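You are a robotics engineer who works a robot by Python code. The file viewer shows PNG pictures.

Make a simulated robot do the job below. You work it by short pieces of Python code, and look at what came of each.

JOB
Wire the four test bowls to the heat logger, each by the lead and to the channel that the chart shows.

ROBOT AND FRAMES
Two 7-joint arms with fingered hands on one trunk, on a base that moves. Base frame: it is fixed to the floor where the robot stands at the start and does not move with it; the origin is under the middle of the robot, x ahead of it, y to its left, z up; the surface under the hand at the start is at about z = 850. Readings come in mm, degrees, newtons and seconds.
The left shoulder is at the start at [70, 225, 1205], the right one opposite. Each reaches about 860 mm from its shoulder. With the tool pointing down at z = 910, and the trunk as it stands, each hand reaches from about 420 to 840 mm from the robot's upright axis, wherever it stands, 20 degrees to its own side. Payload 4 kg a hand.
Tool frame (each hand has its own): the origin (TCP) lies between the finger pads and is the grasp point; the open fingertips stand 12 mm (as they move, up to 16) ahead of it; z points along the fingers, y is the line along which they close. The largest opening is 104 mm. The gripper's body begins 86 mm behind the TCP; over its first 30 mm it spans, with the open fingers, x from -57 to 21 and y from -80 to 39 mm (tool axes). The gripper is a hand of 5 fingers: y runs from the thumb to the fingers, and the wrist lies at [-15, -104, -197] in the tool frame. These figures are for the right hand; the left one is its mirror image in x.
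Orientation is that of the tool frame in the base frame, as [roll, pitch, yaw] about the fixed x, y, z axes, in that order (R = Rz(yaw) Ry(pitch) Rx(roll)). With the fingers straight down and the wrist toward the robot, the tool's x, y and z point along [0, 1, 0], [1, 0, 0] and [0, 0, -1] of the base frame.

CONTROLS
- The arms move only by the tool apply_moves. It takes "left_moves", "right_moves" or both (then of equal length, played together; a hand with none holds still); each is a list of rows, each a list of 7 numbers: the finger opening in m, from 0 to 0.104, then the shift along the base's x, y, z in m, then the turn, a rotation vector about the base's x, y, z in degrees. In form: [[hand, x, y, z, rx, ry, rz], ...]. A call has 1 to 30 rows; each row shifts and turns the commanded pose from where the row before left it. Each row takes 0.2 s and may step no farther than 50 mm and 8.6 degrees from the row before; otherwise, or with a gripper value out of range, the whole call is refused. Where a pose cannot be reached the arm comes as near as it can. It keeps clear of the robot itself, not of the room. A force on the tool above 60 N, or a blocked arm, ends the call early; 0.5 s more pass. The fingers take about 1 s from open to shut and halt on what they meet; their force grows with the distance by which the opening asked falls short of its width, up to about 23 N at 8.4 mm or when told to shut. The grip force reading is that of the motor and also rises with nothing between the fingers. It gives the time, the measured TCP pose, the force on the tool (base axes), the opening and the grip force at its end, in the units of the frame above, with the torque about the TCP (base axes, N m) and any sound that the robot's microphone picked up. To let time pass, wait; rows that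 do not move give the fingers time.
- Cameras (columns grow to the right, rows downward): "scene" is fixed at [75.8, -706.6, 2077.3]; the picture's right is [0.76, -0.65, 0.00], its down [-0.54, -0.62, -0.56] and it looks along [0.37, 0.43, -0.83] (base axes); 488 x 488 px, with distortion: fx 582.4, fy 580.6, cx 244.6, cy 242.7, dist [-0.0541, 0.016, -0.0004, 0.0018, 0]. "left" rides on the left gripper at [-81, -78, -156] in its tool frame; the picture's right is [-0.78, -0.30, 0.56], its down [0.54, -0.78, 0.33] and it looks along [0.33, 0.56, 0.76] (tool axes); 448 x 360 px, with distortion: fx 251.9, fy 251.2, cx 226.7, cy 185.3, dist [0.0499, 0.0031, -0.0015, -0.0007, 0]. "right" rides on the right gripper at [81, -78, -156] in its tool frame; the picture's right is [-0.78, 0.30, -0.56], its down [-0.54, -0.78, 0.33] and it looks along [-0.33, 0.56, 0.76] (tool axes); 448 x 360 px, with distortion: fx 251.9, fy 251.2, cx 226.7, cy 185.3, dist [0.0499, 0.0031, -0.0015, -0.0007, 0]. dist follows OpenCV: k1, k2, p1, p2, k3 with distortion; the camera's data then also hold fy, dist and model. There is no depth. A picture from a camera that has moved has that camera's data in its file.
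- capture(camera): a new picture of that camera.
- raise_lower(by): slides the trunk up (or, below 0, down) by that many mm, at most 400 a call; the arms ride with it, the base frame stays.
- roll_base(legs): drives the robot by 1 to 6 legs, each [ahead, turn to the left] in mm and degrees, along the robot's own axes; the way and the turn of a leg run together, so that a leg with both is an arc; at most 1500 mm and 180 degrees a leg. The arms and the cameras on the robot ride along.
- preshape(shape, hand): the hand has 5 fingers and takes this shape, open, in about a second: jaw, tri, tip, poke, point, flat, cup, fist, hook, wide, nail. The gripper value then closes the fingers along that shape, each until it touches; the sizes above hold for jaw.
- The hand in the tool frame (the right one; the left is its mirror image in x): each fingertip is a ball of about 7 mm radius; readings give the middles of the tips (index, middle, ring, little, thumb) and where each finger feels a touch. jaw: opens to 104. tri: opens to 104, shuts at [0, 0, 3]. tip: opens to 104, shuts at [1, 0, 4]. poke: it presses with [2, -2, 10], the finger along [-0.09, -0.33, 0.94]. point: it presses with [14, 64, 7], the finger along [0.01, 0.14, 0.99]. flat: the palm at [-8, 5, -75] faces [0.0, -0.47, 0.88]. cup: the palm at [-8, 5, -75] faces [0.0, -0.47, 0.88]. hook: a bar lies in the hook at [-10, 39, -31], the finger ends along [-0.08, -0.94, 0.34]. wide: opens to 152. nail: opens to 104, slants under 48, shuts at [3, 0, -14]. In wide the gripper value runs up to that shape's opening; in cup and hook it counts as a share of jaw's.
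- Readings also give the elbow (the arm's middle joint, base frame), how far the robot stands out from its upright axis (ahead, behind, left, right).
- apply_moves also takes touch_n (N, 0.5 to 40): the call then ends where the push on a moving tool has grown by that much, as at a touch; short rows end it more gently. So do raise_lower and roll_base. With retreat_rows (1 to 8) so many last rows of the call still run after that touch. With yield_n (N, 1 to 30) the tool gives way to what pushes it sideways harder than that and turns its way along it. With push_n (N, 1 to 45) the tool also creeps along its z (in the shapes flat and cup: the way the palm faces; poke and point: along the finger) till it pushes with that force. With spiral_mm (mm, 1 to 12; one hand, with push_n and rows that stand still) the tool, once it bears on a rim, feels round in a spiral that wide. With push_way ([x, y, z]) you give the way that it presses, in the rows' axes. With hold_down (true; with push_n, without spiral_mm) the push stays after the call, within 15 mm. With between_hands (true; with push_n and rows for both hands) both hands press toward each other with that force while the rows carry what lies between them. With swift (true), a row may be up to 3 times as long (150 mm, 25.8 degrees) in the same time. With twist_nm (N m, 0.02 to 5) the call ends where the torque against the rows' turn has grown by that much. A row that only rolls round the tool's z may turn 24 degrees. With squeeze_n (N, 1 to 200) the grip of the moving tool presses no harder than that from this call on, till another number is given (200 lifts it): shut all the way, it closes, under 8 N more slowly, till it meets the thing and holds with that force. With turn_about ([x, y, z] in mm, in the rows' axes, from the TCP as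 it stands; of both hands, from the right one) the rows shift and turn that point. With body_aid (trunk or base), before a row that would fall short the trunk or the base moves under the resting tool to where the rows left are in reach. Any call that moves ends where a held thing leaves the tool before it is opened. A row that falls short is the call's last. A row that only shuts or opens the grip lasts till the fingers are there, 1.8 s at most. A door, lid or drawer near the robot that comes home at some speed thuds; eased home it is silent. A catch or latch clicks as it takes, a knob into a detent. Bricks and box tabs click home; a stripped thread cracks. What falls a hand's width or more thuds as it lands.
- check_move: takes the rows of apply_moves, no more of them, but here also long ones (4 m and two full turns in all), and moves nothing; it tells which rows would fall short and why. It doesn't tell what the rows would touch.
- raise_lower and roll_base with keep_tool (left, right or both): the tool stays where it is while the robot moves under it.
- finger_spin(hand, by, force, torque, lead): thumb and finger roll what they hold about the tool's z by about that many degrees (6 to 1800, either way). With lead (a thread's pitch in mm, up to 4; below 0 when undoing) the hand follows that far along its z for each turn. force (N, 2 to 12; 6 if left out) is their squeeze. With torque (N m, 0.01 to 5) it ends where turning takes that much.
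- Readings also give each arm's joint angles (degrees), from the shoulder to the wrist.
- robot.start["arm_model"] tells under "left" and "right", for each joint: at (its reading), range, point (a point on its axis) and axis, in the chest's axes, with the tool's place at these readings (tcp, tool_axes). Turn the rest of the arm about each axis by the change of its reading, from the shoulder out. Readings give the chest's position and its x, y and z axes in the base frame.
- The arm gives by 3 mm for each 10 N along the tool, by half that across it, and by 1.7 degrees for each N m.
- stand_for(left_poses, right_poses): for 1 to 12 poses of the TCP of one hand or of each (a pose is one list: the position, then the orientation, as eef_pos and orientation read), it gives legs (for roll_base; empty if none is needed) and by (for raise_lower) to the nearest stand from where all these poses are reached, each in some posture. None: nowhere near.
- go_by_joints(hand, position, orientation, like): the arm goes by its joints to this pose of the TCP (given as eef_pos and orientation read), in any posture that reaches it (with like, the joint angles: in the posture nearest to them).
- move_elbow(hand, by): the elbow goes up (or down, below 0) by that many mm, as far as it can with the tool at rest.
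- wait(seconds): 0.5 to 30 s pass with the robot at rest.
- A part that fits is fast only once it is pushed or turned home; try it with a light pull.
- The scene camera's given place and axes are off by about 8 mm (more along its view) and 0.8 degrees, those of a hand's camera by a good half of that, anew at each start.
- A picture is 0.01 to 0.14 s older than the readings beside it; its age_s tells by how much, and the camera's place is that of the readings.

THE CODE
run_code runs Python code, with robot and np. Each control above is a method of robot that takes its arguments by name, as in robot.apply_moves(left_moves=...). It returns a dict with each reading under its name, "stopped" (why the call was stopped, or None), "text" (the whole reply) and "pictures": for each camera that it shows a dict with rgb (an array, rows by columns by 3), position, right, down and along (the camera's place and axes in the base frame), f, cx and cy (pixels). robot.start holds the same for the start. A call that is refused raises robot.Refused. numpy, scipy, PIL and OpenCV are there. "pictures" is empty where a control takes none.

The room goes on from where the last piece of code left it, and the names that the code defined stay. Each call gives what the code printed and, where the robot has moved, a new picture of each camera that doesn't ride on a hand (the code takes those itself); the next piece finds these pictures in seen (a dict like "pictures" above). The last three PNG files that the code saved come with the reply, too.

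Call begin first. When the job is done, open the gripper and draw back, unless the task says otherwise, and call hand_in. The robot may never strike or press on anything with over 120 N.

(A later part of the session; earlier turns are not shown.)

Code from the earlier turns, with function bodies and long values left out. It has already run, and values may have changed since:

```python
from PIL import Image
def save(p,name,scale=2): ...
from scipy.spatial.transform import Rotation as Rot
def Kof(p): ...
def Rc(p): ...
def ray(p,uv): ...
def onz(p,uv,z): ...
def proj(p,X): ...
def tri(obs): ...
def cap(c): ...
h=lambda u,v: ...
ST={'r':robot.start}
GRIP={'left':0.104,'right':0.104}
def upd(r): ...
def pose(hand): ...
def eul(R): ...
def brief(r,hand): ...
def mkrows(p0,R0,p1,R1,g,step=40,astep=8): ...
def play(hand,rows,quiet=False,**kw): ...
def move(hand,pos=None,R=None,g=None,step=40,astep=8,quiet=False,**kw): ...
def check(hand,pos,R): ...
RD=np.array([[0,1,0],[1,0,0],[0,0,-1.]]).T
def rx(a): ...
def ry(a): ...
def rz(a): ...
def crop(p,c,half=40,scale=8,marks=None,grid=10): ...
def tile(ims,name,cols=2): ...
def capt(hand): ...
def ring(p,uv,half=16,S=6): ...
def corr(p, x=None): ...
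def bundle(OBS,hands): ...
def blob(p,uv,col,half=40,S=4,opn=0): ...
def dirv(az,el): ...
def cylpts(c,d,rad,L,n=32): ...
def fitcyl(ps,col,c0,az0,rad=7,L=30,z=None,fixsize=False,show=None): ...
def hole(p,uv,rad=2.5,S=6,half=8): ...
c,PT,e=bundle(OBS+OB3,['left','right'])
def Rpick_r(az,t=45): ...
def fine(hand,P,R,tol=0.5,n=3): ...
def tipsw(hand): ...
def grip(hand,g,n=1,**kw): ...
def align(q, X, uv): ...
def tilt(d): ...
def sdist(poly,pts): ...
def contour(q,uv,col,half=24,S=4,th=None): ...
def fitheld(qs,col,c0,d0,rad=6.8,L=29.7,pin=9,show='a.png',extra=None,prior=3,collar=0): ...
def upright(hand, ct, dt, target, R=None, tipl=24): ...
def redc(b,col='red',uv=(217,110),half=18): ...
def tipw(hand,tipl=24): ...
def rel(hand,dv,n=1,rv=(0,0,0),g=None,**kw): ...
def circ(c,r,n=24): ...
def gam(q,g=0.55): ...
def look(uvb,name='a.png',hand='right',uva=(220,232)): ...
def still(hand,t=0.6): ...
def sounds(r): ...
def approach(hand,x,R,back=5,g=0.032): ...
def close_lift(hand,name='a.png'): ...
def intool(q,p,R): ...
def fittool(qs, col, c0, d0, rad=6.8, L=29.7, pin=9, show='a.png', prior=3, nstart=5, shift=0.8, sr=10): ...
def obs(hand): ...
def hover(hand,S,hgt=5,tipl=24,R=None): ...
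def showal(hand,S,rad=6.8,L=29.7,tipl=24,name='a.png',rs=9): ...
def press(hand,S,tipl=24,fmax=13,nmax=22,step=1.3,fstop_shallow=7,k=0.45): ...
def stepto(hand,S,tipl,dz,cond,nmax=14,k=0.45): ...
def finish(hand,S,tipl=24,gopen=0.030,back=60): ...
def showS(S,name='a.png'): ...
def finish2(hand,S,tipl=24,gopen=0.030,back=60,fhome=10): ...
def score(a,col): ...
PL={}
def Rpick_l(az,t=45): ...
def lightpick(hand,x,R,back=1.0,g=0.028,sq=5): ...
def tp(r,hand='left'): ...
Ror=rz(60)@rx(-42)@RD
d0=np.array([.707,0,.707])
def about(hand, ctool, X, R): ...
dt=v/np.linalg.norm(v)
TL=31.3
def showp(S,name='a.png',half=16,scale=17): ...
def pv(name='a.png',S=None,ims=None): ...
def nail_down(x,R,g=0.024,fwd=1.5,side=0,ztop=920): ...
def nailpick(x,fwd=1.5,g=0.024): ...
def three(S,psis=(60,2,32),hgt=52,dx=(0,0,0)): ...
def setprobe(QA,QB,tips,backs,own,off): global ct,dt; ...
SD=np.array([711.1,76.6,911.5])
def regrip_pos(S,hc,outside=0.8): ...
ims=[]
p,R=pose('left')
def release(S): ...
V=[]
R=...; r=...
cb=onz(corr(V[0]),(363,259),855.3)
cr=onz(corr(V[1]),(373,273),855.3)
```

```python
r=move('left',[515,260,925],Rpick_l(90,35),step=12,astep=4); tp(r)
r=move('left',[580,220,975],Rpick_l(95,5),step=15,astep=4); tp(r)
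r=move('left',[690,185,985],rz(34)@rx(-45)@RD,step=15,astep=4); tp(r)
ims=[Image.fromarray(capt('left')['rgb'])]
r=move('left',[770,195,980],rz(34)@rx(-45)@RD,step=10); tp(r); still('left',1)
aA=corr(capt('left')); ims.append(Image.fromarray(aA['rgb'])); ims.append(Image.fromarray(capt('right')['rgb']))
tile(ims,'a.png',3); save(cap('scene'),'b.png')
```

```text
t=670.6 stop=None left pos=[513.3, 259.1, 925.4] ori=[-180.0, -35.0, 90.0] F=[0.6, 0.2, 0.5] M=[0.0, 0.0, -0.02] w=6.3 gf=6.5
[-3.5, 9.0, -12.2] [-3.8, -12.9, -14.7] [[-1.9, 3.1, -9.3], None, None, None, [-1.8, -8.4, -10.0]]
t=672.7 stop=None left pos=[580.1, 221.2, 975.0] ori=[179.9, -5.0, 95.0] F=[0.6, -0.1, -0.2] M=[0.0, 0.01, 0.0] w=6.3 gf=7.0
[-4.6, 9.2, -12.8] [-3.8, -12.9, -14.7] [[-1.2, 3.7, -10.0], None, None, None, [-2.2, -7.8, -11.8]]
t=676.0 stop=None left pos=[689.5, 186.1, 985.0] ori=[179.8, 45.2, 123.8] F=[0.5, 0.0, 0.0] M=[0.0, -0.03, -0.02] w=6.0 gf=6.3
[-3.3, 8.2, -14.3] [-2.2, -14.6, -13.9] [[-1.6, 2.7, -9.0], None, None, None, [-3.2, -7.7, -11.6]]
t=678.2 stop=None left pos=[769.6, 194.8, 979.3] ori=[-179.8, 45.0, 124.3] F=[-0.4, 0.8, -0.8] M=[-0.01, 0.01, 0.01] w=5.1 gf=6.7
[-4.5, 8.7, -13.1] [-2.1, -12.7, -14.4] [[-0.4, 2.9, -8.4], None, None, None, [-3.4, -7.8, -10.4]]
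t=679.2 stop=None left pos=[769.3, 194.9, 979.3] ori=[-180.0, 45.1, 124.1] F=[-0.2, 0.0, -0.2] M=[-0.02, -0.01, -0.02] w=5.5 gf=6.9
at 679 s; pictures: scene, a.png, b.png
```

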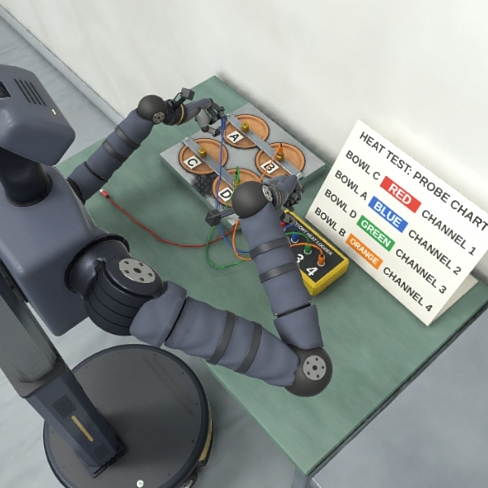

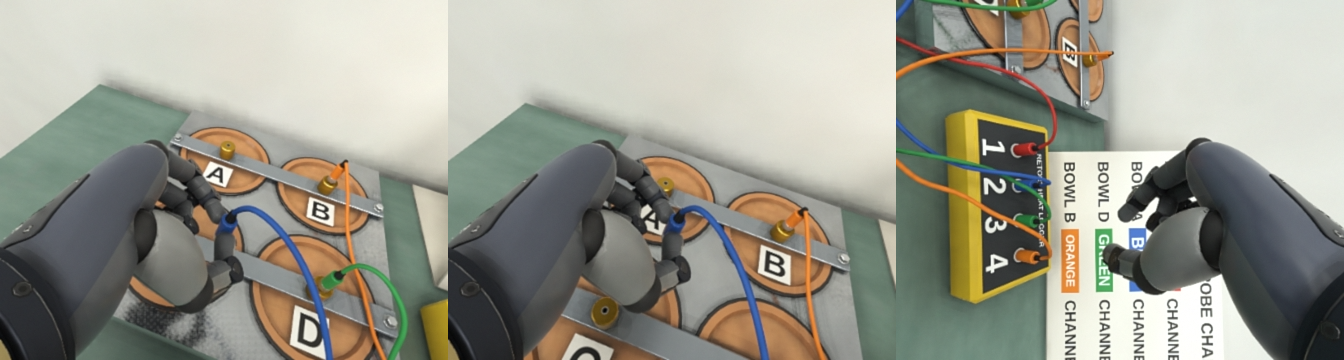

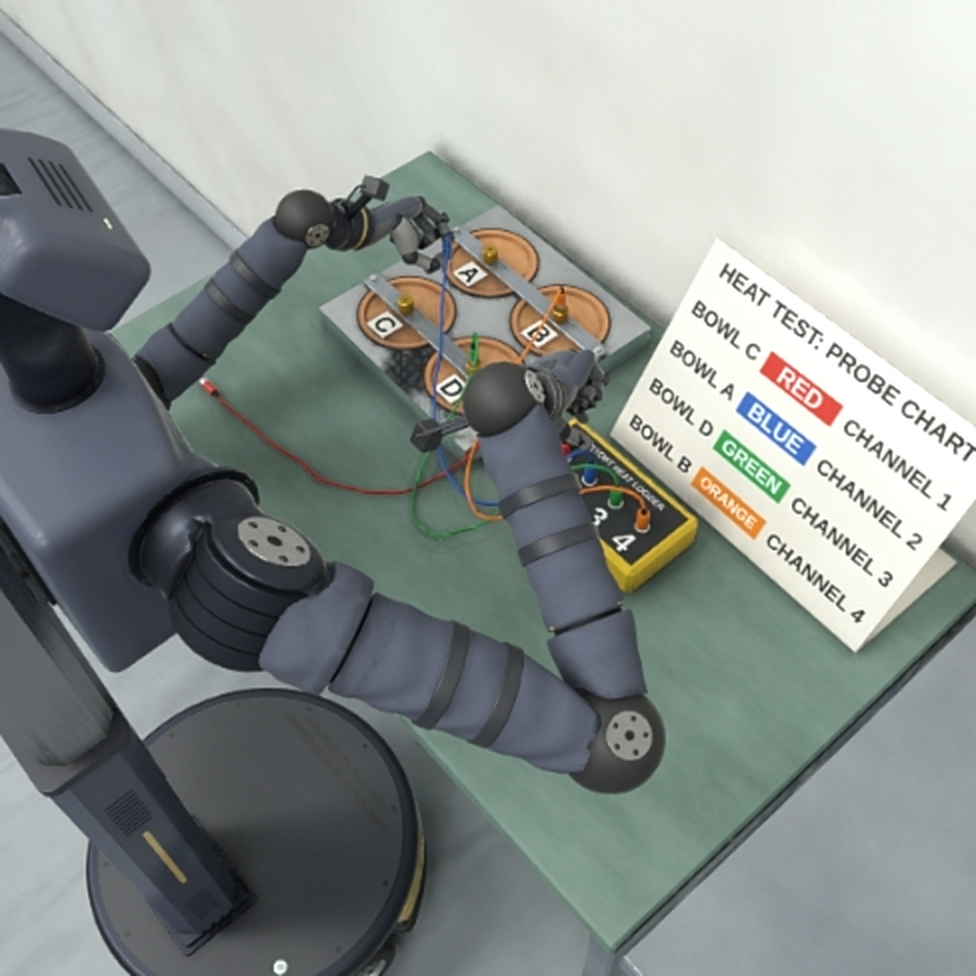

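```python
r=move('left',[835,250,970],rz(34)@rx(-45)@RD,step=10); tp(r); still('left',1)
aA2=corr(capt('left'))
for q in (aA,aA2):
    uv=proj(q,PT['A']); hh=hole(q,uv,rad=3.5); print(uv,hh,onz(q,hh,911.5))
r=move('right',[720,0,1090],rz(58)@rx(-38)@RD,step=20,astep=6)
r=move('right',[785,95,1040],Ror,step=20,astep=6)
upd(robot.wait(seconds=0.5))
tile([Image.fromarray(q['rgb']).resize((672,540),Image.BICUBIC) for q in (aA2,capt('right'))],'a.png',2)
```

```text
t=681.5 stop=None left pos=[835.9, 249.1, 970.4] ori=[-179.9, 45.0, 124.2] F=[0.3, 0.2, 0.5] M=[0.01, 0.01, -0.01] w=5.5 gf=7.1
[-4.5, 8.7, -13.1] [-3.6, -13.4, -14.4] [[-0.9, 4.0, -9.9], None, None, None, [-3.4, -7.1, -10.7]]
t=682.5 stop=None left pos=[835.6, 249.1, 970.5] ori=[-179.9, 45.0, 124.2] F=[-0.5, -0.1, -0.3] M=[0.0, -0.02, -0.01] w=5.5 gf=6.7
[218.5 182.8] [217.2 182.8] [867.  226.8 911.5]
[248.8 240.4] [248.8 241.1] [866.7 225.1 911.5]
t=685.3 stop=None right pos=[719.0, -0.5, 1090.3] ori=[-179.6, 38.0, 148.0] F=[-0.1, 0.8, -0.2] M=[-0.03, 0.01, 0.02] w=19.2 gf=0.1
t=687.2 stop=None right pos=[783.8, 96.5, 1041.3] ori=[179.6, 42.0, 149.7] F=[0.0, -0.3, -0.6] M=[0.0, 0.01, 0.0] w=19.2 gf=0.1
at 688 s; pictures: scene, a.png
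```

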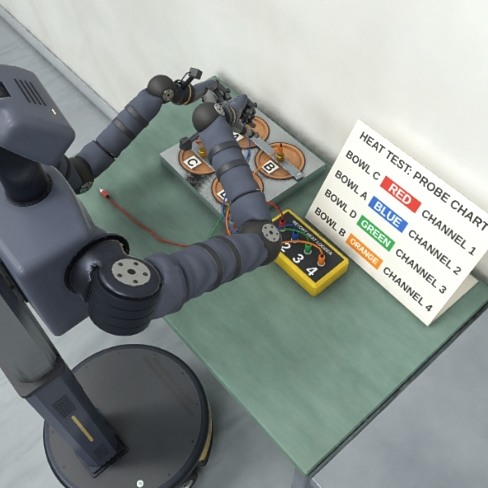

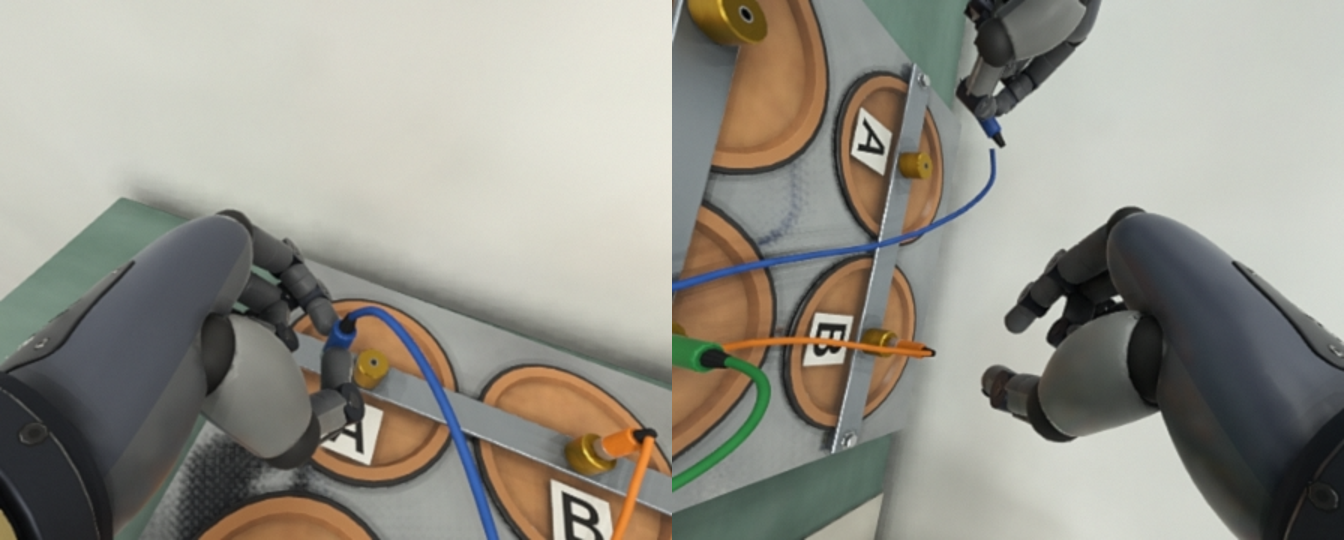

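```python
r=upd(robot.wait(seconds=0.5)); brief(r,'left'); tp(r); print(sounds(r))
a=capt('left');b=capt('right')
tile([Image.fromarray(q['rgb']).resize((672,540),Image.BICUBIC) for q in (a,b)],'a.png',2)
tile([crop(gam(a,.7),(228,225),35,8),crop(gam(b,.7),(205,85),35,8)],'b.png')
```

```text
t=689.3 stop=None left pos=[835.8, 249.3, 970.4] ori=[-179.8, 45.0, 124.3] F=[-0.2, 0.4, -0.2] M=[0.0, 0.03, 0.01] w=0.0 gf=15.1
[-3.5, 3.0, -14.1] [-1.6, -7.6, -14.6] None
['heard: thud']
at 689 s; pictures: scene, a.png, b.png
```

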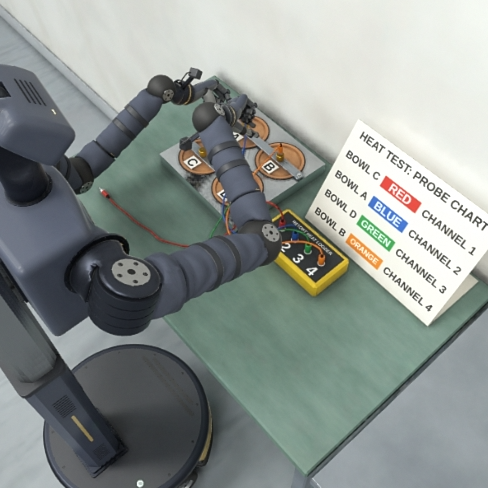

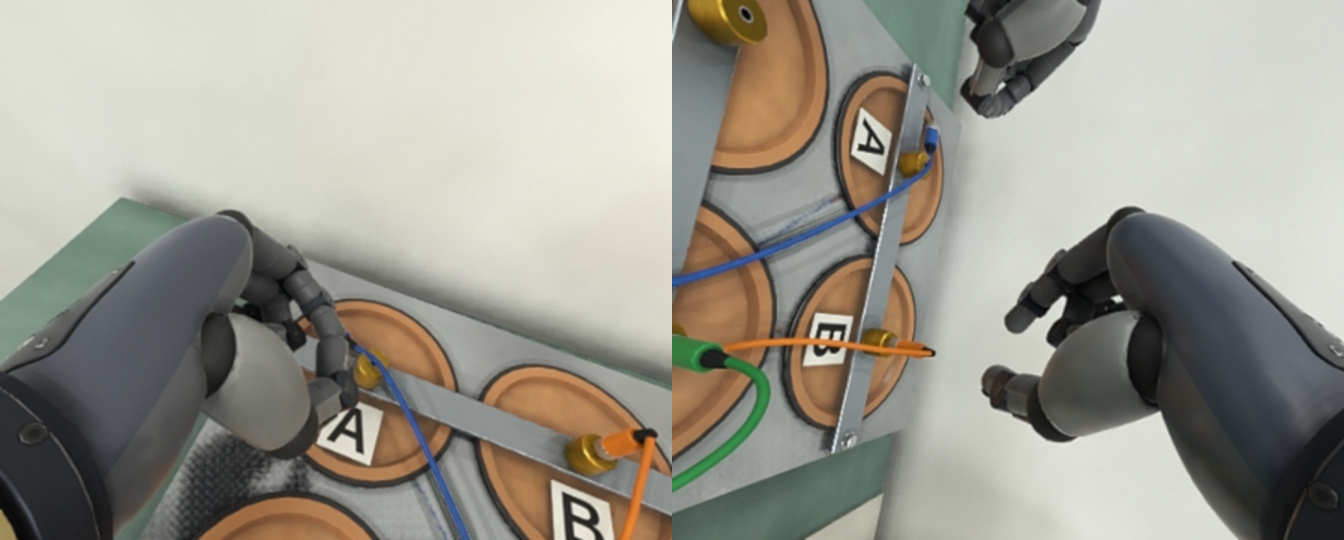

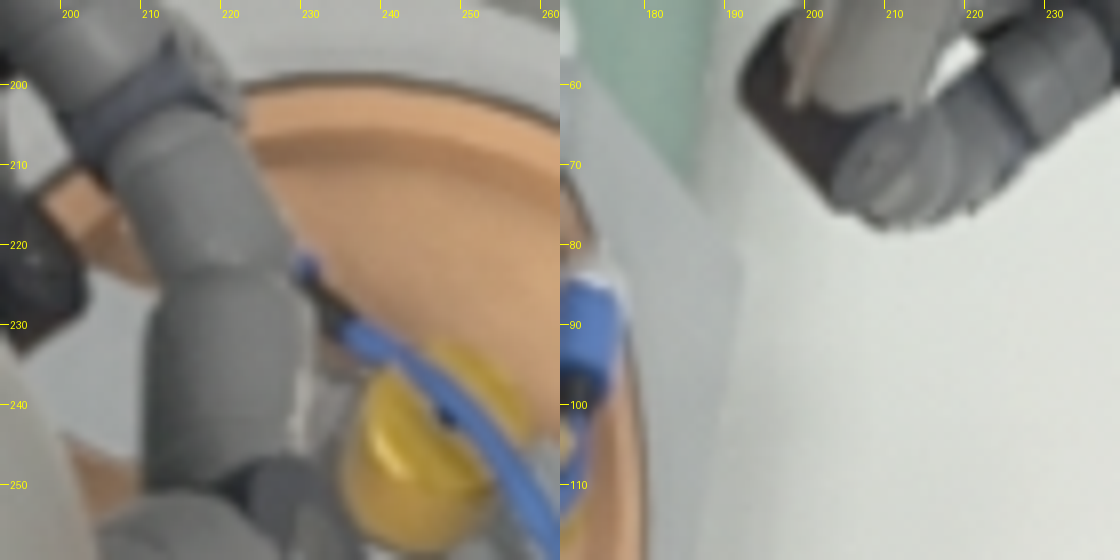

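```python
move('left',[830,290,1000],rz(20)@rx(-35)@RD,g=0.03)
upd(robot.wait(seconds=1)); V=[capt('left'),capt('right')]
P=[850,330,985];R=rz(-5)@ry(-10)@rx(-10)@RD
t=check('left',P,R); print(t[:200])
if t.startswith('every'): move('left',P,R); upd(robot.wait(seconds=1)); V.append(capt('left'))
tile([crop(gam(corr(q),.8),proj(corr(q),[880,240,900]),50,6) for q in V],'a.png',3)
tile([Image.fromarray(q['rgb']) for q in V],'b.png',3)
```

```text
t=691.0 stop=None left pos=[829.3, 290.0, 999.3] ori=[180.0, 34.8, 110.2] F=[-0.8, -0.2, 0.0] M=[-0.02, 0.02, -0.05] w=29.6 gf=0.1
every row is in reach
left fingertips at the last pose, as now bent (base frame): [[871.0, 328.0, 1003.0], [841.0, 347.0, 1030.0], [838.0, 365.0, 1034.0], [837.0, 377.0, 1039.0], [826.0, 332.0, 997.0]
t=693.4 stop=None left pos=[851.2, 327.8, 985.6] ori=[170.2, 9.9, 82.8] F=[0.6, 0.9, -0.1] M=[0.01, 0.0, 0.02] w=29.6 gf=0.0
at 694 s; pictures: scene, a.png, b.png
```

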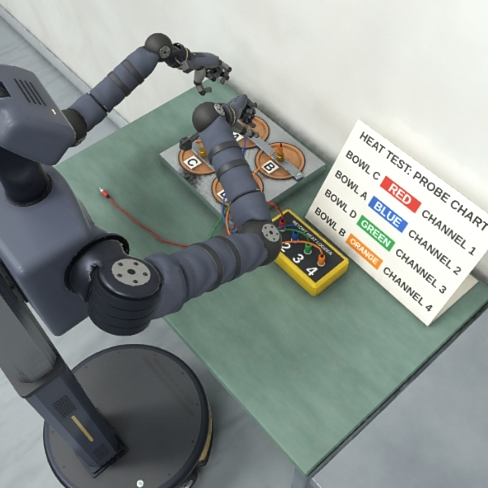

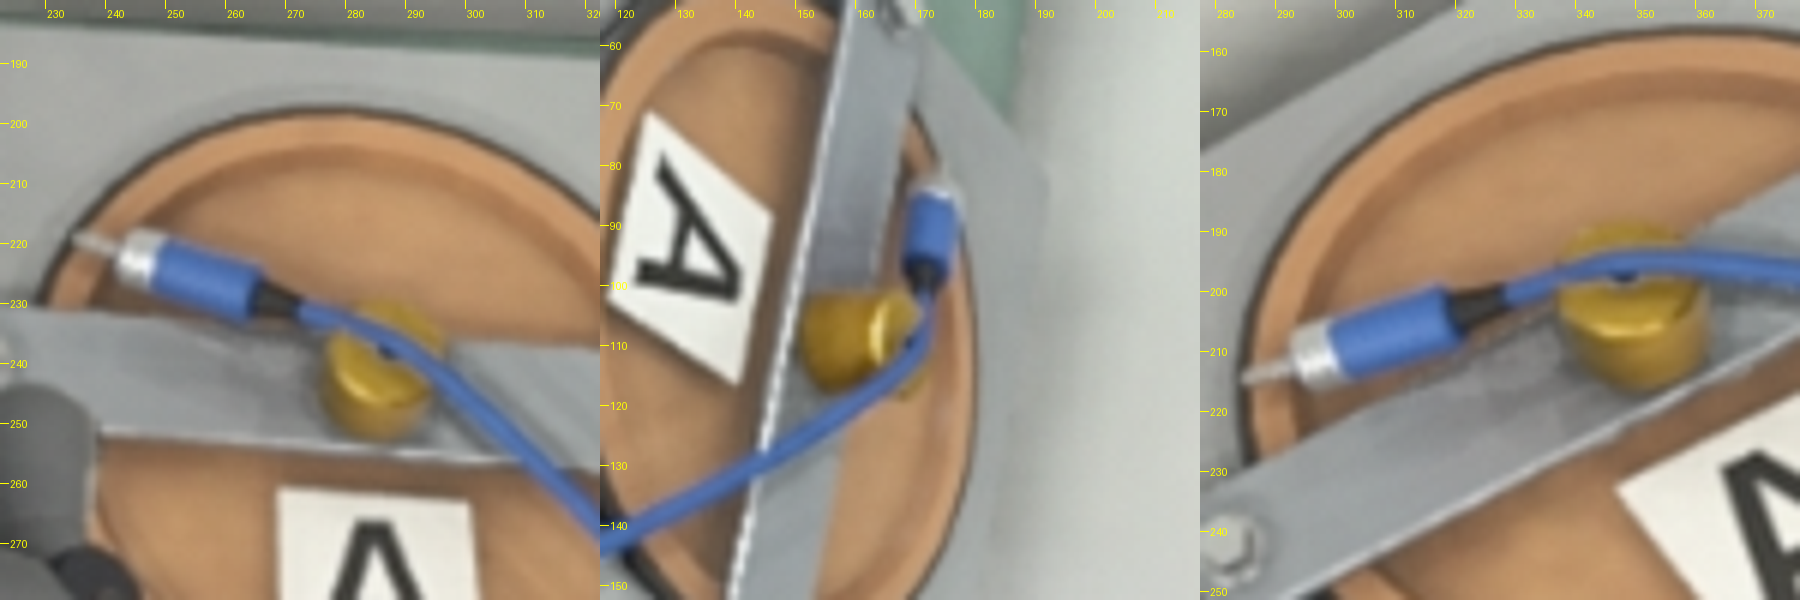

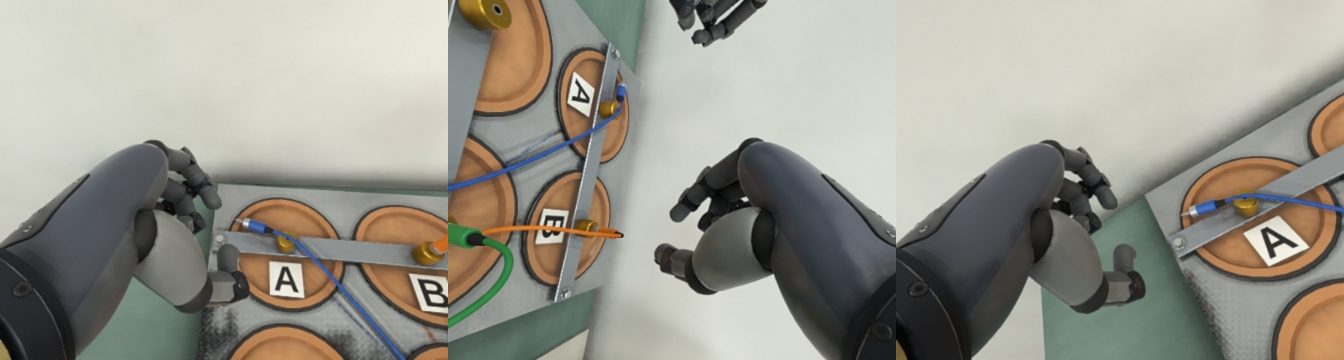

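```python
Q=[corr(q) for q in V]
Xt=tri([(Q[0],(235,219)),(Q[2],(284.5,214.5))]); Xr=tri([(Q[0],(272.5,231)),(Q[1],(171.7,101.5)),(Q[2],(328.5,200.7))]); Xc=tri([(Q[0],(256.5,226.2)),(Q[1],(172.5,90.3)),(Q[2],(310,206.8))])
Xh=tri([(Q[0],(287,237.5)),(Q[1],(169,109.5)),(Q[2],(348.3,197.2))])
for z in (Xt,Xr,Xc,Xh): print(z)
dP=Xt[0]-Xr[0]; print(np.linalg.norm(dP)); dP/=np.linalg.norm(dP); azP=np.degrees(np.arctan2(dP[1],dP[0])); elP=np.degrees(np.arcsin(dP[2])); print(azP,elP)
print('bar edge',tri([(Q[0],(227,237)),(Q[2],(282.5,241))]))
Rg=Rpick_l(azP,45+elP); print(eul(Rg))
print(check('left',Xc[0]+[0,0,3],Rg))
print(robot.stand_for(left_poses=[[*Xc[0],*eul(Rg)]])['text'])
```

```text
(array([890.1, 285.5, 905.5]), [array([0.6, 0.1]), array([-0.6,  0.3])])
(array([875.9, 240.8, 908. ]), [array([ 0.8, -0.4]), array([ 0. , -0.1]), array([-0.4,  0.8])])
(array([883.6, 259.1, 901.9]), [array([0.6, 0.1]), array([0.6, 0.8]), array([-0.7,  1.5])])
(array([866.1, 225.6, 912.9]), [array([ 1. , -0.2]), array([-0. , -0.1]), array([-0.8,  0.6])])
46.91483362749978
72.31489881780995 -3.0766138111765735
bar edge (array([862.5, 297.5, 910.9]), [array([-2.7,  0.9]), array([ 2. , -2.5])])
[-180.   -41.9   72.3]
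left hand would fall short: row 3 (row 3: the arm would meet the other arm; short by 12.0 mm and 6.0 degrees; the last pose is in reach with the trunk moved by 50.0 mm; with body_aid the robot looks for a place from which the rows are in reach)
left fingertips at the last pose, as now bent (base frame): [[902.0, 244.0, 914.0], [872.0, 239.0, 947.0], [870.0, 246.0, 963.0], [870.0, 250.0, 976.0], [858.0, 257.0, 916.0]]
legs: [[75.0, 0.0]]
by: 0.0
at 694 s; pictures: scene
```

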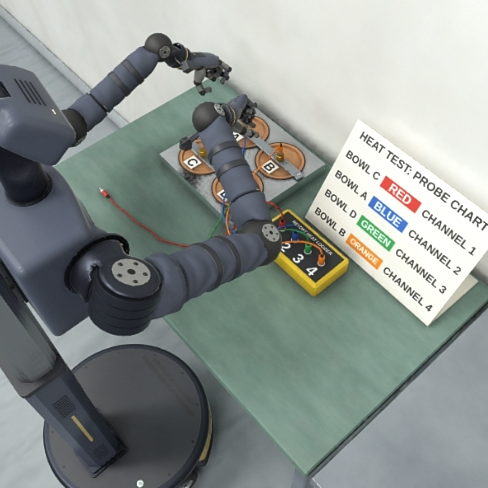

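```python
move('right',[700,-60,1100],rz(55)@rx(-35)@RD,step=25)
move('right',[640,-170,1100],rz(50)@rx(-30)@RD,step=25)
r=upd(robot.preshape(shape='tip',hand='left')); GRIP['left']=0.028
dP=dirv(67.5,-17); Rg0=Rpick_l(67.5,28)
print(np.round(Rg0.T@dP,3).tolist())
Rg=Rot.from_rotvec(dP*np.radians(8)).as_matrix()@Rg0
print('y axis',np.round(Rg[:,1],3).tolist())
TT=np.array([0,-0.5,3.3]); Pg=Xc[0]+1.0*dP-Rg@TT
print(Pg,check('left',Pg+[0,0,30],Rg)[:250]); print(check('left',Pg,Rg)[:250])
```

```text
t=696.5 stop=None right pos=[702.5, -62.5, 1099.4] ori=[-179.9, 35.2, 145.4] F=[1.2, -0.6, -0.5] M=[-0.02, 0.0, -0.04] w=19.2 gf=0.0
t=698.0 stop=None right pos=[638.9, -170.7, 1099.0] ori=[179.7, 30.0, 139.6] F=[-1.2, -0.1, 0.0] M=[0.01, 0.0, 0.02] w=19.2 gf=0.1
[0.707, 0.0, 0.707]
y axis [0.899, -0.417, -0.133]
[884.1 258.2 904.4] every row is in reach
left fingertips at the last pose, as now bent (base frame): [[936.0, 235.0, 924.0], [879.0, 244.0, 980.0], [882.0, 255.0, 995.0], [885.0, 260.0, 1006.0], [830.0, 283.0, 939.0]]
every row is in reach
left fingertips at the last pose, as now bent (base frame): [[936.0, 235.0, 894.0], [879.0, 244.0, 950.0], [882.0, 255.0, 965.0], [885.0, 260.0, 976.0], [830.0, 283.0, 909.0]]
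at 699 s; pictures: scene
```

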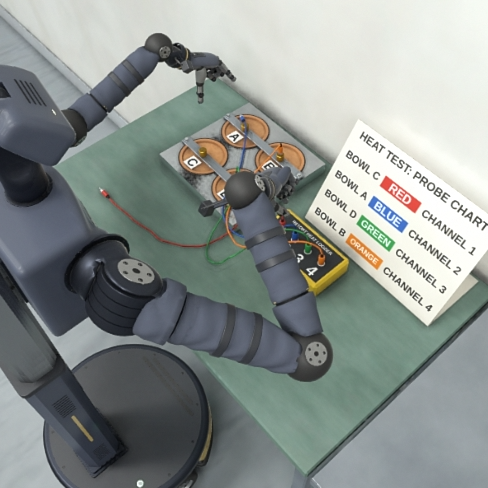

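```python
grip('left',0.028,4,quiet=True)
move('left',Pg+[0,0,65],Rg,step=20,astep=5)
move('left',Pg+[0,0,28],Rg,step=10); upd(robot.wait(seconds=0.8))
a=corr(capt('left'))
cc,dd_=fitheld(Q+[a],'blue',Xc[0],dP,rad=5.7,L=21.2,pin=22.4,show='a.png'); print(cc,np.degrees([np.arctan2(dd_[1],dd_[0]),np.arcsin(dd_[2])]))
```

```text
t=703.7 stop=None left pos=[883.1, 257.8, 968.2] ori=[-171.4, -27.5, 61.1] F=[0.6, -0.1, -0.3] M=[0.01, 0.01, -0.01] w=28.2 gf=0.0
t=705.1 stop=None left pos=[884.9, 258.8, 932.8] ori=[-171.6, -28.0, 61.2] F=[-0.1, -0.2, 0.1] M=[0.01, -0.02, 0.06] w=28.2 gf=0.0
[885.7 257.9 898.5] [73.7 -5.2]
at 706 s; pictures: scene, a.png
```

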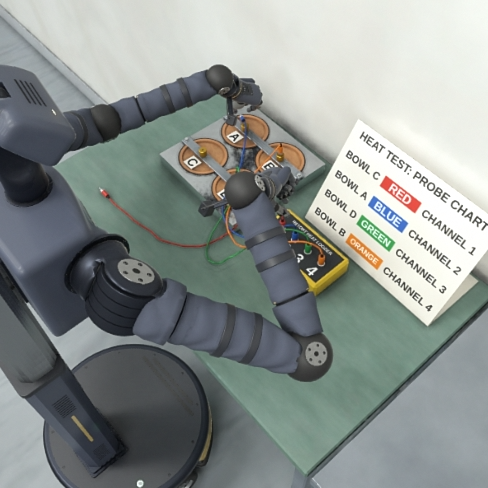

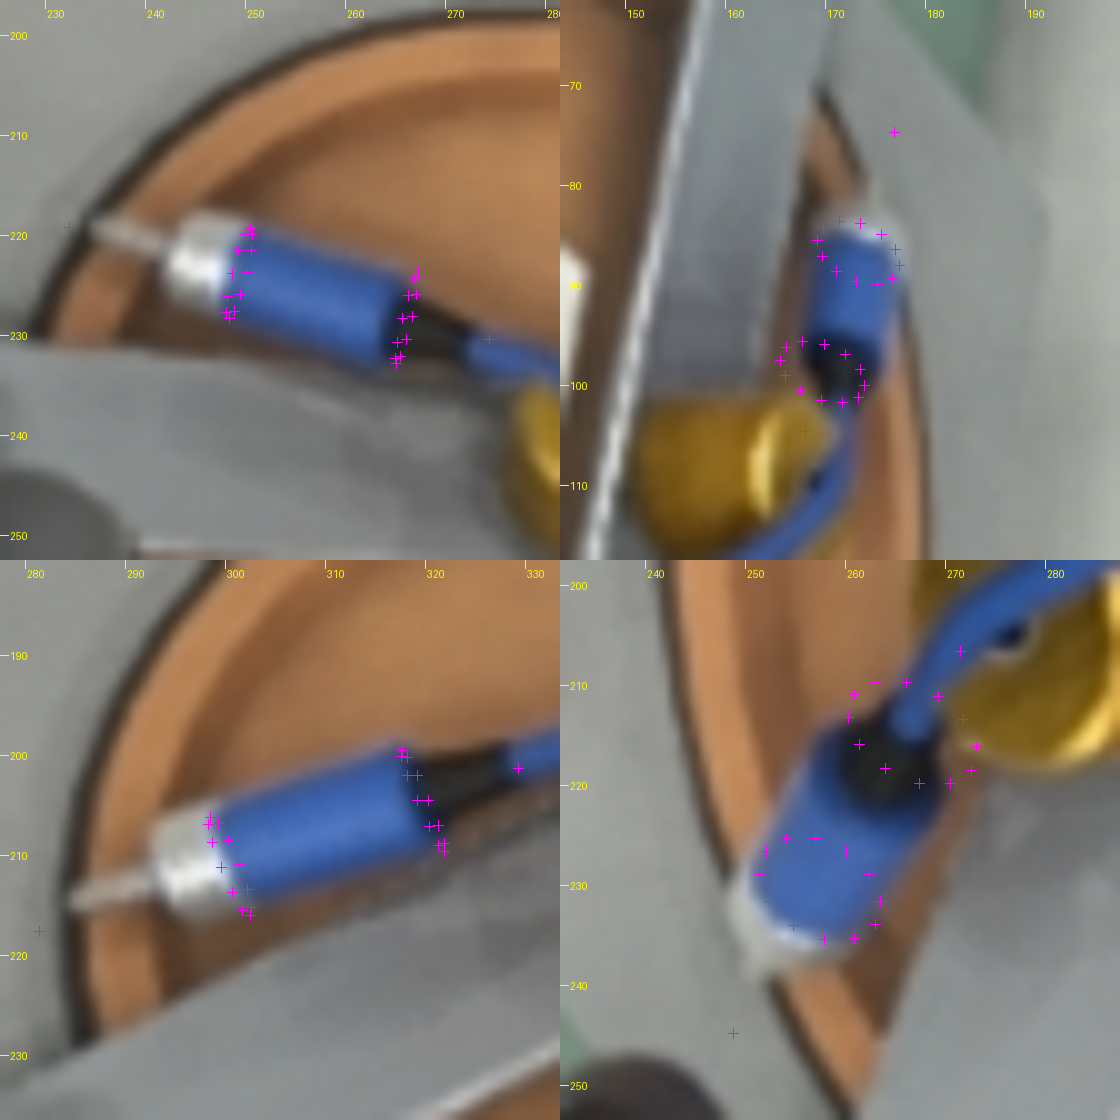

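```python
Q4=Q+[a]; hs=[(287,237.5),(169,109.5),(348.3,197.2),(276.2,204.5)]
SA=np.array([866.6,225.4,911.8])
Qa=[align(q,SA,uv) for q,uv in zip(Q4,hs)]
Xr=tri(list(zip(Qa,[(272.5,231),(171.7,101.5),(328.5,200.7),(266.3,213.7)]))); Xc=tri(list(zip(Qa,[(257.2,226.4),(172.5,91.3),(310,206.8),(260,225.3)])))
Xt=tri([(Qa[0],(235,219)),(Qa[2],(284.5,214.5)),(Qa[3],(251,239))])
for z in (Xr,Xc,Xt): print(z)
dP=Xt[0]-Xr[0]; print(np.linalg.norm(dP)); dP/=np.linalg.norm(dP); azP=np.degrees(np.arctan2(dP[1],dP[0])); elP=np.degrees(np.arcsin(dP[2])); print(azP,elP)
Rg=Rot.from_rotvec(dP*np.radians(8)).as_matrix()@Rpick_l(azP,45+elP)
Pg=Xc[0]+1.0*dP-Rg@TT
move('left',Pg+[0,0,14],Rg,step=5,astep=3,touch_n=2.5)
r=move('left',Pg+[0,0,-0.5],Rg,step=1.5,touch_n=2.0); tp(r)
w=tipsw('left')[[0,4]]; print(w,w.mean(0)-(Xc[0]+dP))
a=corr(capt('left')); tile([crop(gam(a,.7),(232,232),35,8,marks=proj(a,[w[0],w[1],w.mean(0)]))],'a.png')
```

```text
(array([876.8, 240.6, 906.4]), [array([-0.1, -0.3]), array([-0. ,  0.2]), array([0.3, 0.1]), array([0.1, 0.5])])
(array([885.1, 258.3, 899.6]), [array([-0.5, -0.2]), array([0.2, 0.8]), array([0.5, 0.4]), array([-0. ,  0.6])])
(array([900.2, 285.4, 888.2]), [array([-0.2, -0.4]), array([0.5, 0.2]), array([-0.1,  0. ])])
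53.77645326409712
62.46952486420277 -19.845736955326256
t=707.3 stop=None left pos=[885.5, 257.0, 916.7] ori=[-172.0, -24.7, 56.2] F=[-0.1, 0.0, 0.5] M=[0.0, 0.01, 0.0] w=28.2 gf=0.0
t=710.1 stop=stopped in row 11 (left hand): the force on the tool changed by as much as was asked; the commanded pose now lies on the row's line, as far along as the tool got left pos=[886.0, 256.9, 905.1] ori=[-171.5, -24.9, 56.1] F=[0.4, 0.7, 1.1] M=[0.03, -0.01, 0.03] w=29.5 gf=0.2
[0.2, 20.9, 3.3] [-0.4, -22.7, 3.1] [[-3.3, 22.4, 12.2], None, None, None, None]
[[904.3 248.  899.4]
 [866.7 269.3 905.2]] [ 0.  -0.5  3.1]
at 710 s; pictures: scene, a.png
```

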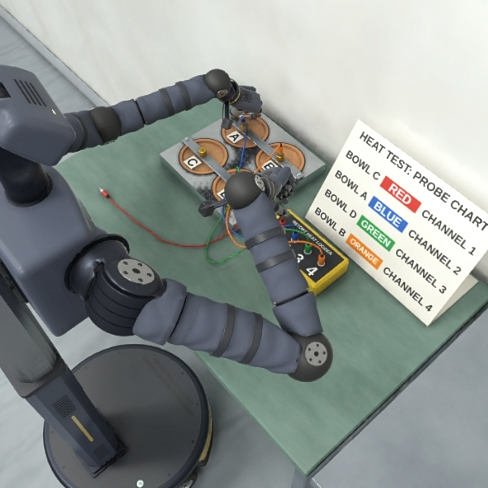

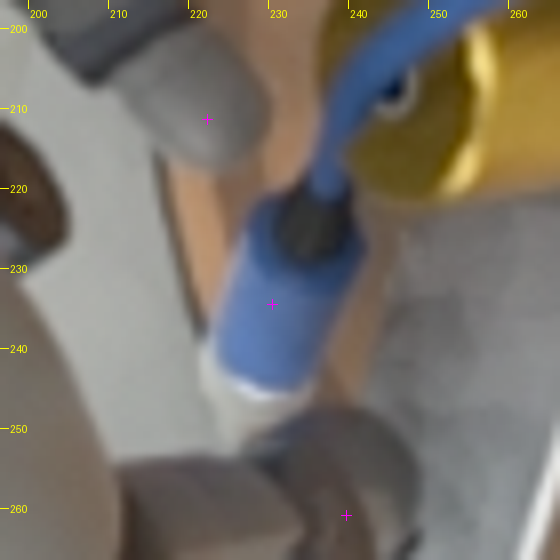

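```python
dh=dP.copy(); dh[2]=0; dh/=np.linalg.norm(dh)
rel('left',[0,0,1.5],1,quiet=True)
rel('left',-5*dh,2,rv=-3*dP,quiet=True)
r=rel('left',[0,0,-5],5,touch_n=1.8); tp(r)
w=tipsw('left')[[0,4]]; m=w.mean(0)-Xc[0]; print(w,m@dP,m-(m@dP)*dP)
ims=[crop(gam(capt('left'),.7),(232,232),35,6)]
r=grip('left',0.0,3,squeeze_n=5); tp(r); ims.append(crop(gam(capt('left'),.7),(232,232),35,6))
r=rel('left',[0,0,10],3); tp(r); ims.append(crop(gam(capt('left'),.7),(232,232),35,6))
tile(ims,'a.png',3)
```

```text
t=712.8 stop=stopped in row 4 (left hand): the force on the tool changed by as much as was asked; the commanded pose now lies on the row's line, as far along as the tool got left pos=[883.5, 252.7, 903.3] ori=[-174.4, -24.9, 58.5] F=[-0.8, 1.0, 0.4] M=[-0.02, 0.0, 0.01] w=27.1 gf=6.8
[-1.5, 12.5, 1.8] [-1.3, -14.5, 1.2] None
[[893.9 246.2 899.9]
 [870.4 259.2 903. ]] -6.53989257408784 [-0.  -0.1 -0.3]
t=714.5 stop=None left pos=[884.1, 251.7, 903.6] ori=[-174.3, -25.0, 58.5] F=[0.0, 0.7, 2.2] M=[0.0, 0.05, -0.01] w=5.5 gf=3.4
[-1.2, 9.8, 4.7] [1.5, -12.9, 3.1] [[-0.2, 5.1, 4.2], None, None, None, [0.3, -10.1, 6.2]]
t=715.4 stop=None left pos=[882.3, 253.5, 914.5] ori=[-174.4, -25.0, 58.6] F=[-0.1, -0.3, 0.1] M=[-0.03, 0.01, 0.01] w=5.3 gf=3.2
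[-1.2, 9.8, 4.7] [1.5, -12.9, 3.1] [[-0.1, 5.1, 4.2], None, None, None, [-0.3, -6.5, 2.7]]
at 716 s; pictures: scene, a.png
```

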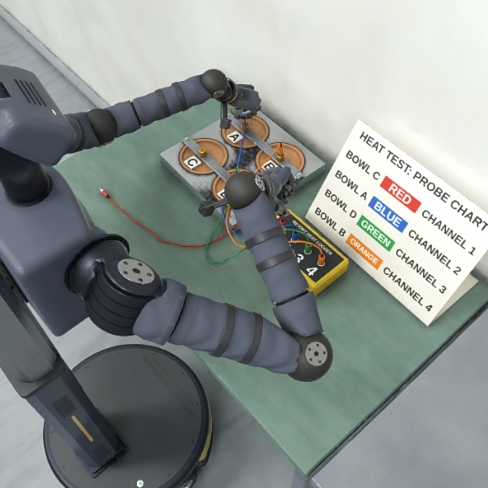

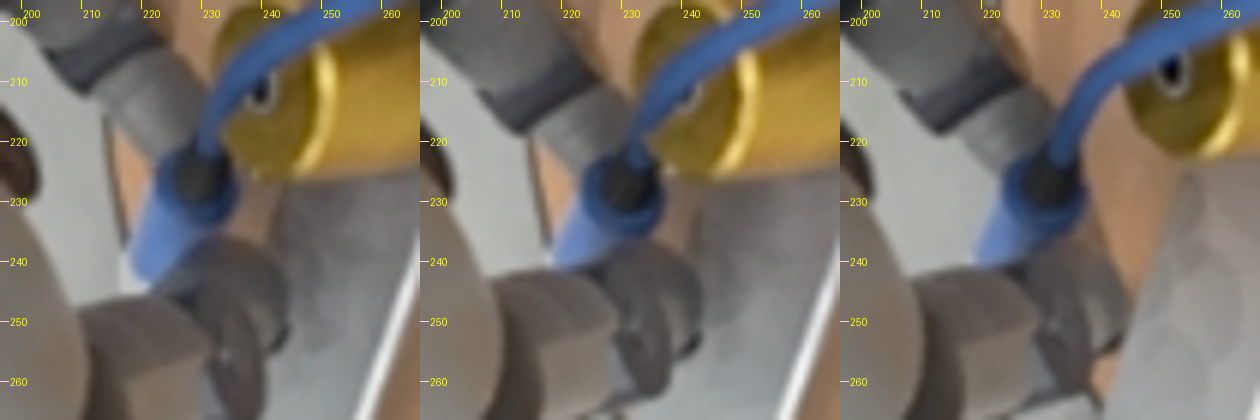

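```python
ims=[]
for sq in (9,13):
    r=grip('left',0.0,3,squeeze_n=sq,quiet=True); st=r['stopped']; r=upd(robot.wait(seconds=2.5)); brief(r,'left'); tp(r)
    ims.append(crop(gam(capt('left'),.7),(232,232),35,6))
    if st: break
tile(ims,'a.png',3)
```

```text
t=718.7 stop=None left pos=[882.4, 253.3, 914.3] ori=[-174.3, -25.0, 58.6] F=[-0.5, -0.2, 0.4] M=[0.02, 0.02, 0.0] w=5.8 gf=4.4
[-1.2, 9.8, 4.7] [-0.1, -12.8, 3.5] [[-0.4, 4.7, 4.0], None, None, None, [-0.2, -7.6, 3.0]]
t=721.9 stop=None left pos=[882.4, 253.3, 914.3] ori=[-174.3, -25.0, 58.6] F=[-0.3, 0.2, 0.0] M=[0.0, 0.02, 0.01] w=4.1 gf=5.6
[-1.2, 9.8, 4.7] [0.0, -12.4, 3.7] [[1.0, 4.6, 4.1], None, None, None, [-0.9, -6.8, 2.9]]
at 722 s; pictures: scene, a.png
```

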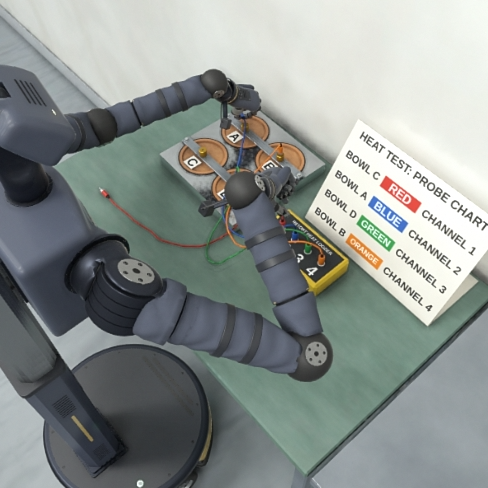

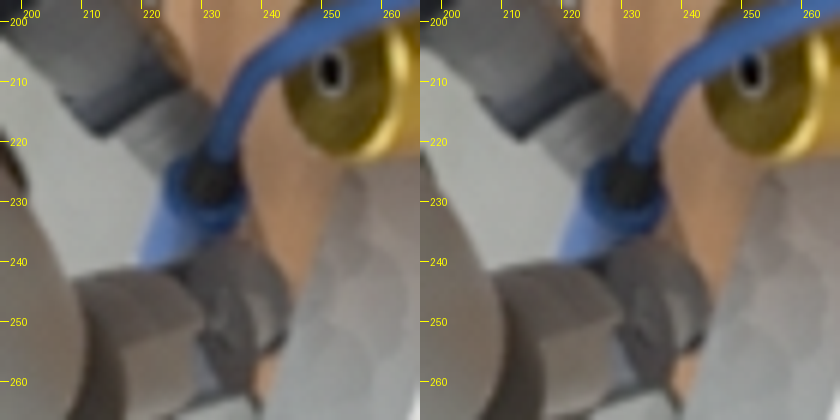

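```python
r=grip('left',0.0,2,squeeze_n=18,quiet=True)
r=move('left',[875,245,945],Rpick_l(70,15),step=8,astep=4); tp(r)
r=move('left',[862,228,966],rz(34)@rx(-45)@RD,step=8,astep=4); tp(r)
a=capt('left')
r=move('right',[720,0,1090],rz(58)@rx(-38)@RD,step=30,astep=7)
r=move('right',[785,95,1040],Ror,step=30,astep=7)
c0=np.array([4.,-1,8]); 
qa,qb=obs('left'); tp(ST['r'])
tile([crop(gam(a,.7),(232,232),30,8),crop(gam(qa,.7),(232,232),30,8),crop(gam(qb,.7),proj(qb,c0+d0*8),30,8)],'a.png',3)
```

```text
t=723.8 stop=None left pos=[875.1, 242.4, 944.3] ori=[179.9, -14.6, 70.1] F=[-0.1, 0.0, 0.1] M=[-0.01, 0.02, -0.01] w=6.6 gf=7.1
[-1.1, 9.5, 4.2] [1.5, -11.7, 2.9] [[0.1, 4.7, 2.6], None, None, None, [0.8, -7.4, 1.8]]
t=728.3 stop=None left pos=[861.7, 229.4, 966.2] ori=[179.8, 44.7, 123.9] F=[-0.6, 0.1, -0.2] M=[0.04, 0.0, -0.01] w=5.7 gf=8.6
[-1.1, 9.5, 4.2] [1.5, -11.7, 2.9] [[0.3, 4.8, 3.4], None, None, None, [1.3, -5.6, 2.0]]
t=730.4 stop=None right pos=[722.6, 1.2, 1089.0] ori=[-180.0, 37.9, 148.0] F=[-0.7, -0.3, 0.1] M=[0.03, 0.0, 0.0] w=19.2 gf=0.0
t=732.1 stop=None right pos=[783.9, 96.1, 1038.8] ori=[179.9, 42.3, 149.9] F=[-0.4, 0.6, -0.3] M=[-0.02, -0.03, 0.0] w=19.2 gf=0.0
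[-1.4, 9.3, 4.8] [0.1, -11.6, 3.2] [[-0.4, 5.4, 2.8], None, None, None, [0.6, -5.8, 1.3]]
at 733 s; pictures: scene, a.png
```

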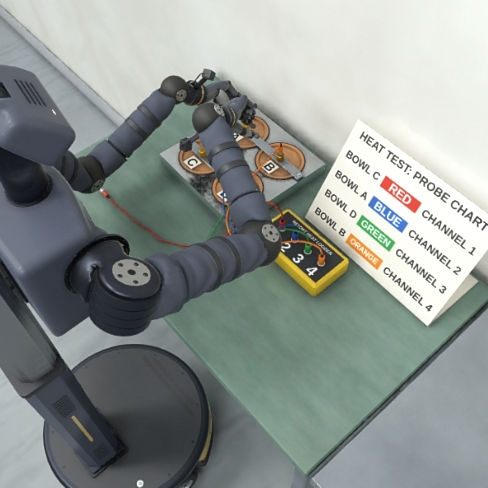

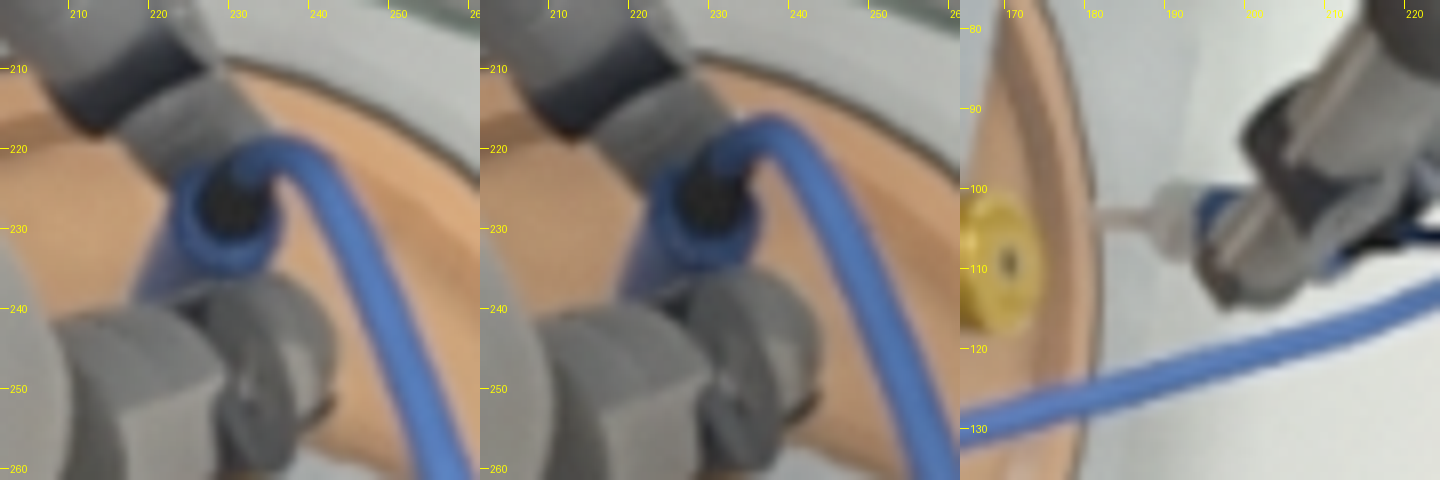

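```python
QA,QB=three(SA,psis=(60,4,30),hgt=54,dx=(0,-10,0))
b=corr(capt('right')); uvB=proj(b,SA); hb=hole(b,uvB,rad=3.5); print(uvB,hb)
```

```text
[-1.4, 9.3, 4.8] [0.1, -11.6, 3.2] [[-0.3, 4.5, 3.8], None, None, None, [0.6, -5.7, 2.4]]
[-0.8, 9.1, 3.8] [0.2, -10.3, 2.6] [[1.3, 4.8, 3.0], None, None, None, [0.8, -7.3, 2.4]]
[-0.8, 9.1, 3.8] [-0.2, -11.5, 3.0] [[0.2, 5.4, 3.0], None, None, None, [0.4, -5.7, 2.0]]
[170.3 109.2] [170.6 109.8]
at 741 s; pictures: scene, a.png
```

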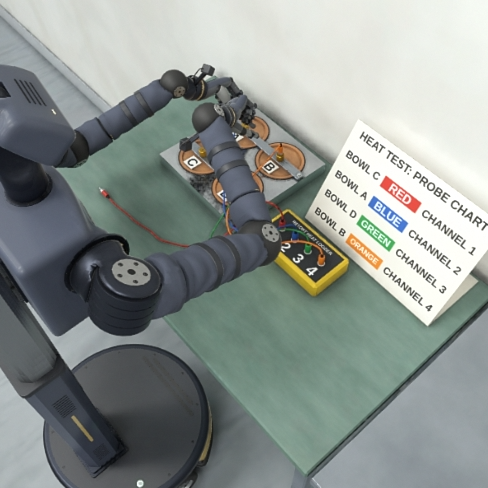

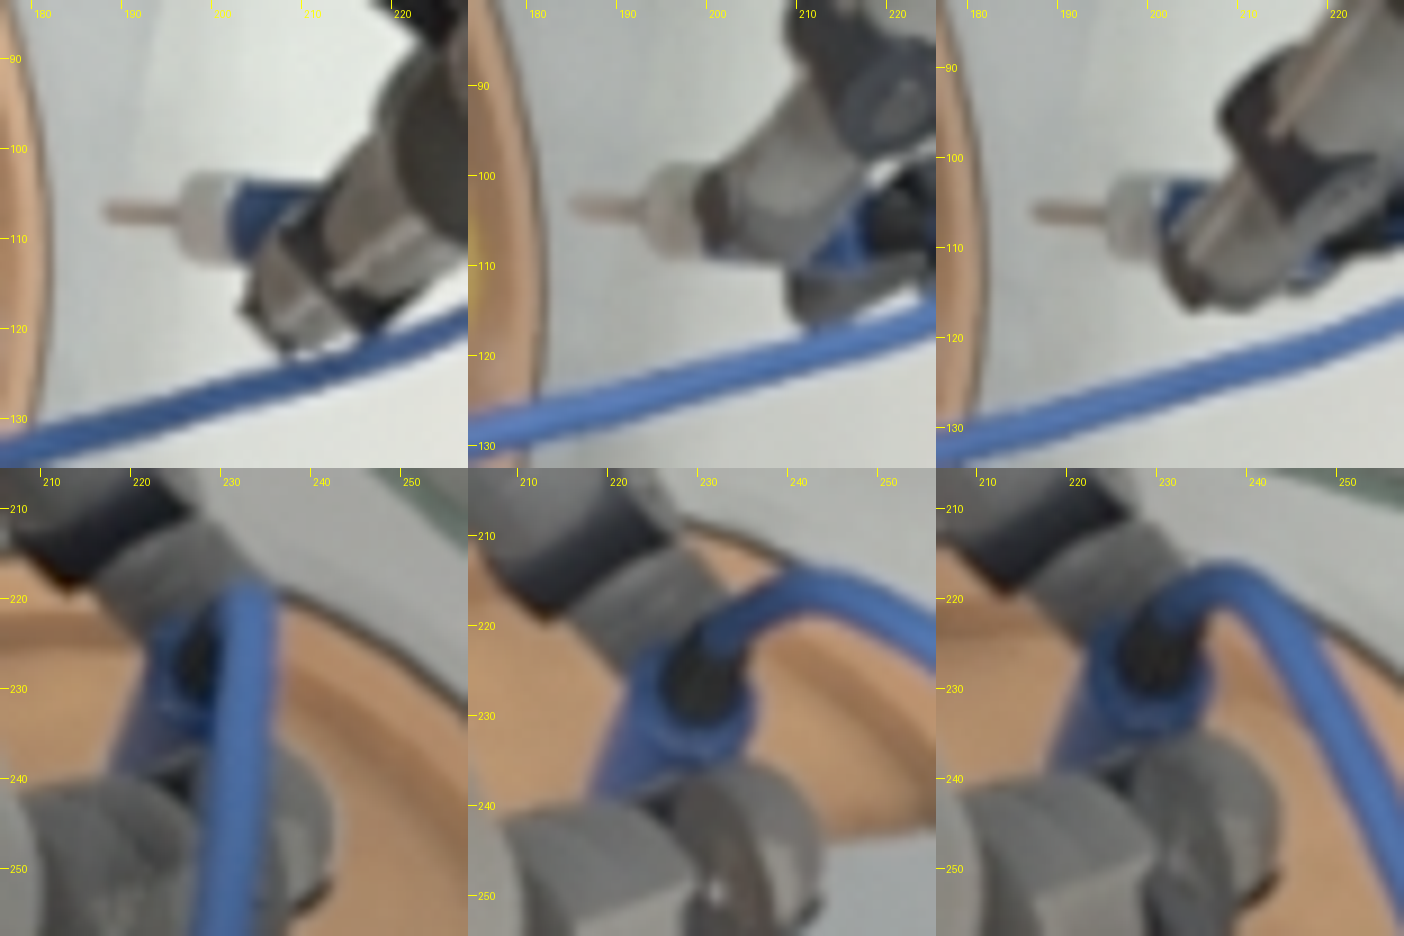

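```python
setprobe(QA,QB,[(188.2,107),(185,103.2),(187.2,106)],[None,(218.5,105.6),None],(229.3,228.2),uvB-hb)
hover('left',SA,5,tipl=TL,R=rz(32)@rx(-45)@RD)
a,b=showp(SA)
```

```text
(array([27.4, -1.2, 25. ]), [array([-0.7,  0.3]), array([0.6, 0.3]), array([ 0.2, -0.1])])
(array([-3.9, -0.6, -4.1]), [array([-0.1, -0.1]), array([ 0.1, -0.2])])
42.776808387408636 [0.732, -0.015, 0.681]
tip-S [2.4 0.1 4.6] tilt [0.  0.4] ori [178.4  46.8 120.7]
tip-S [2.4 0.1 4.6]
at 745 s; pictures: scene, a.png
```

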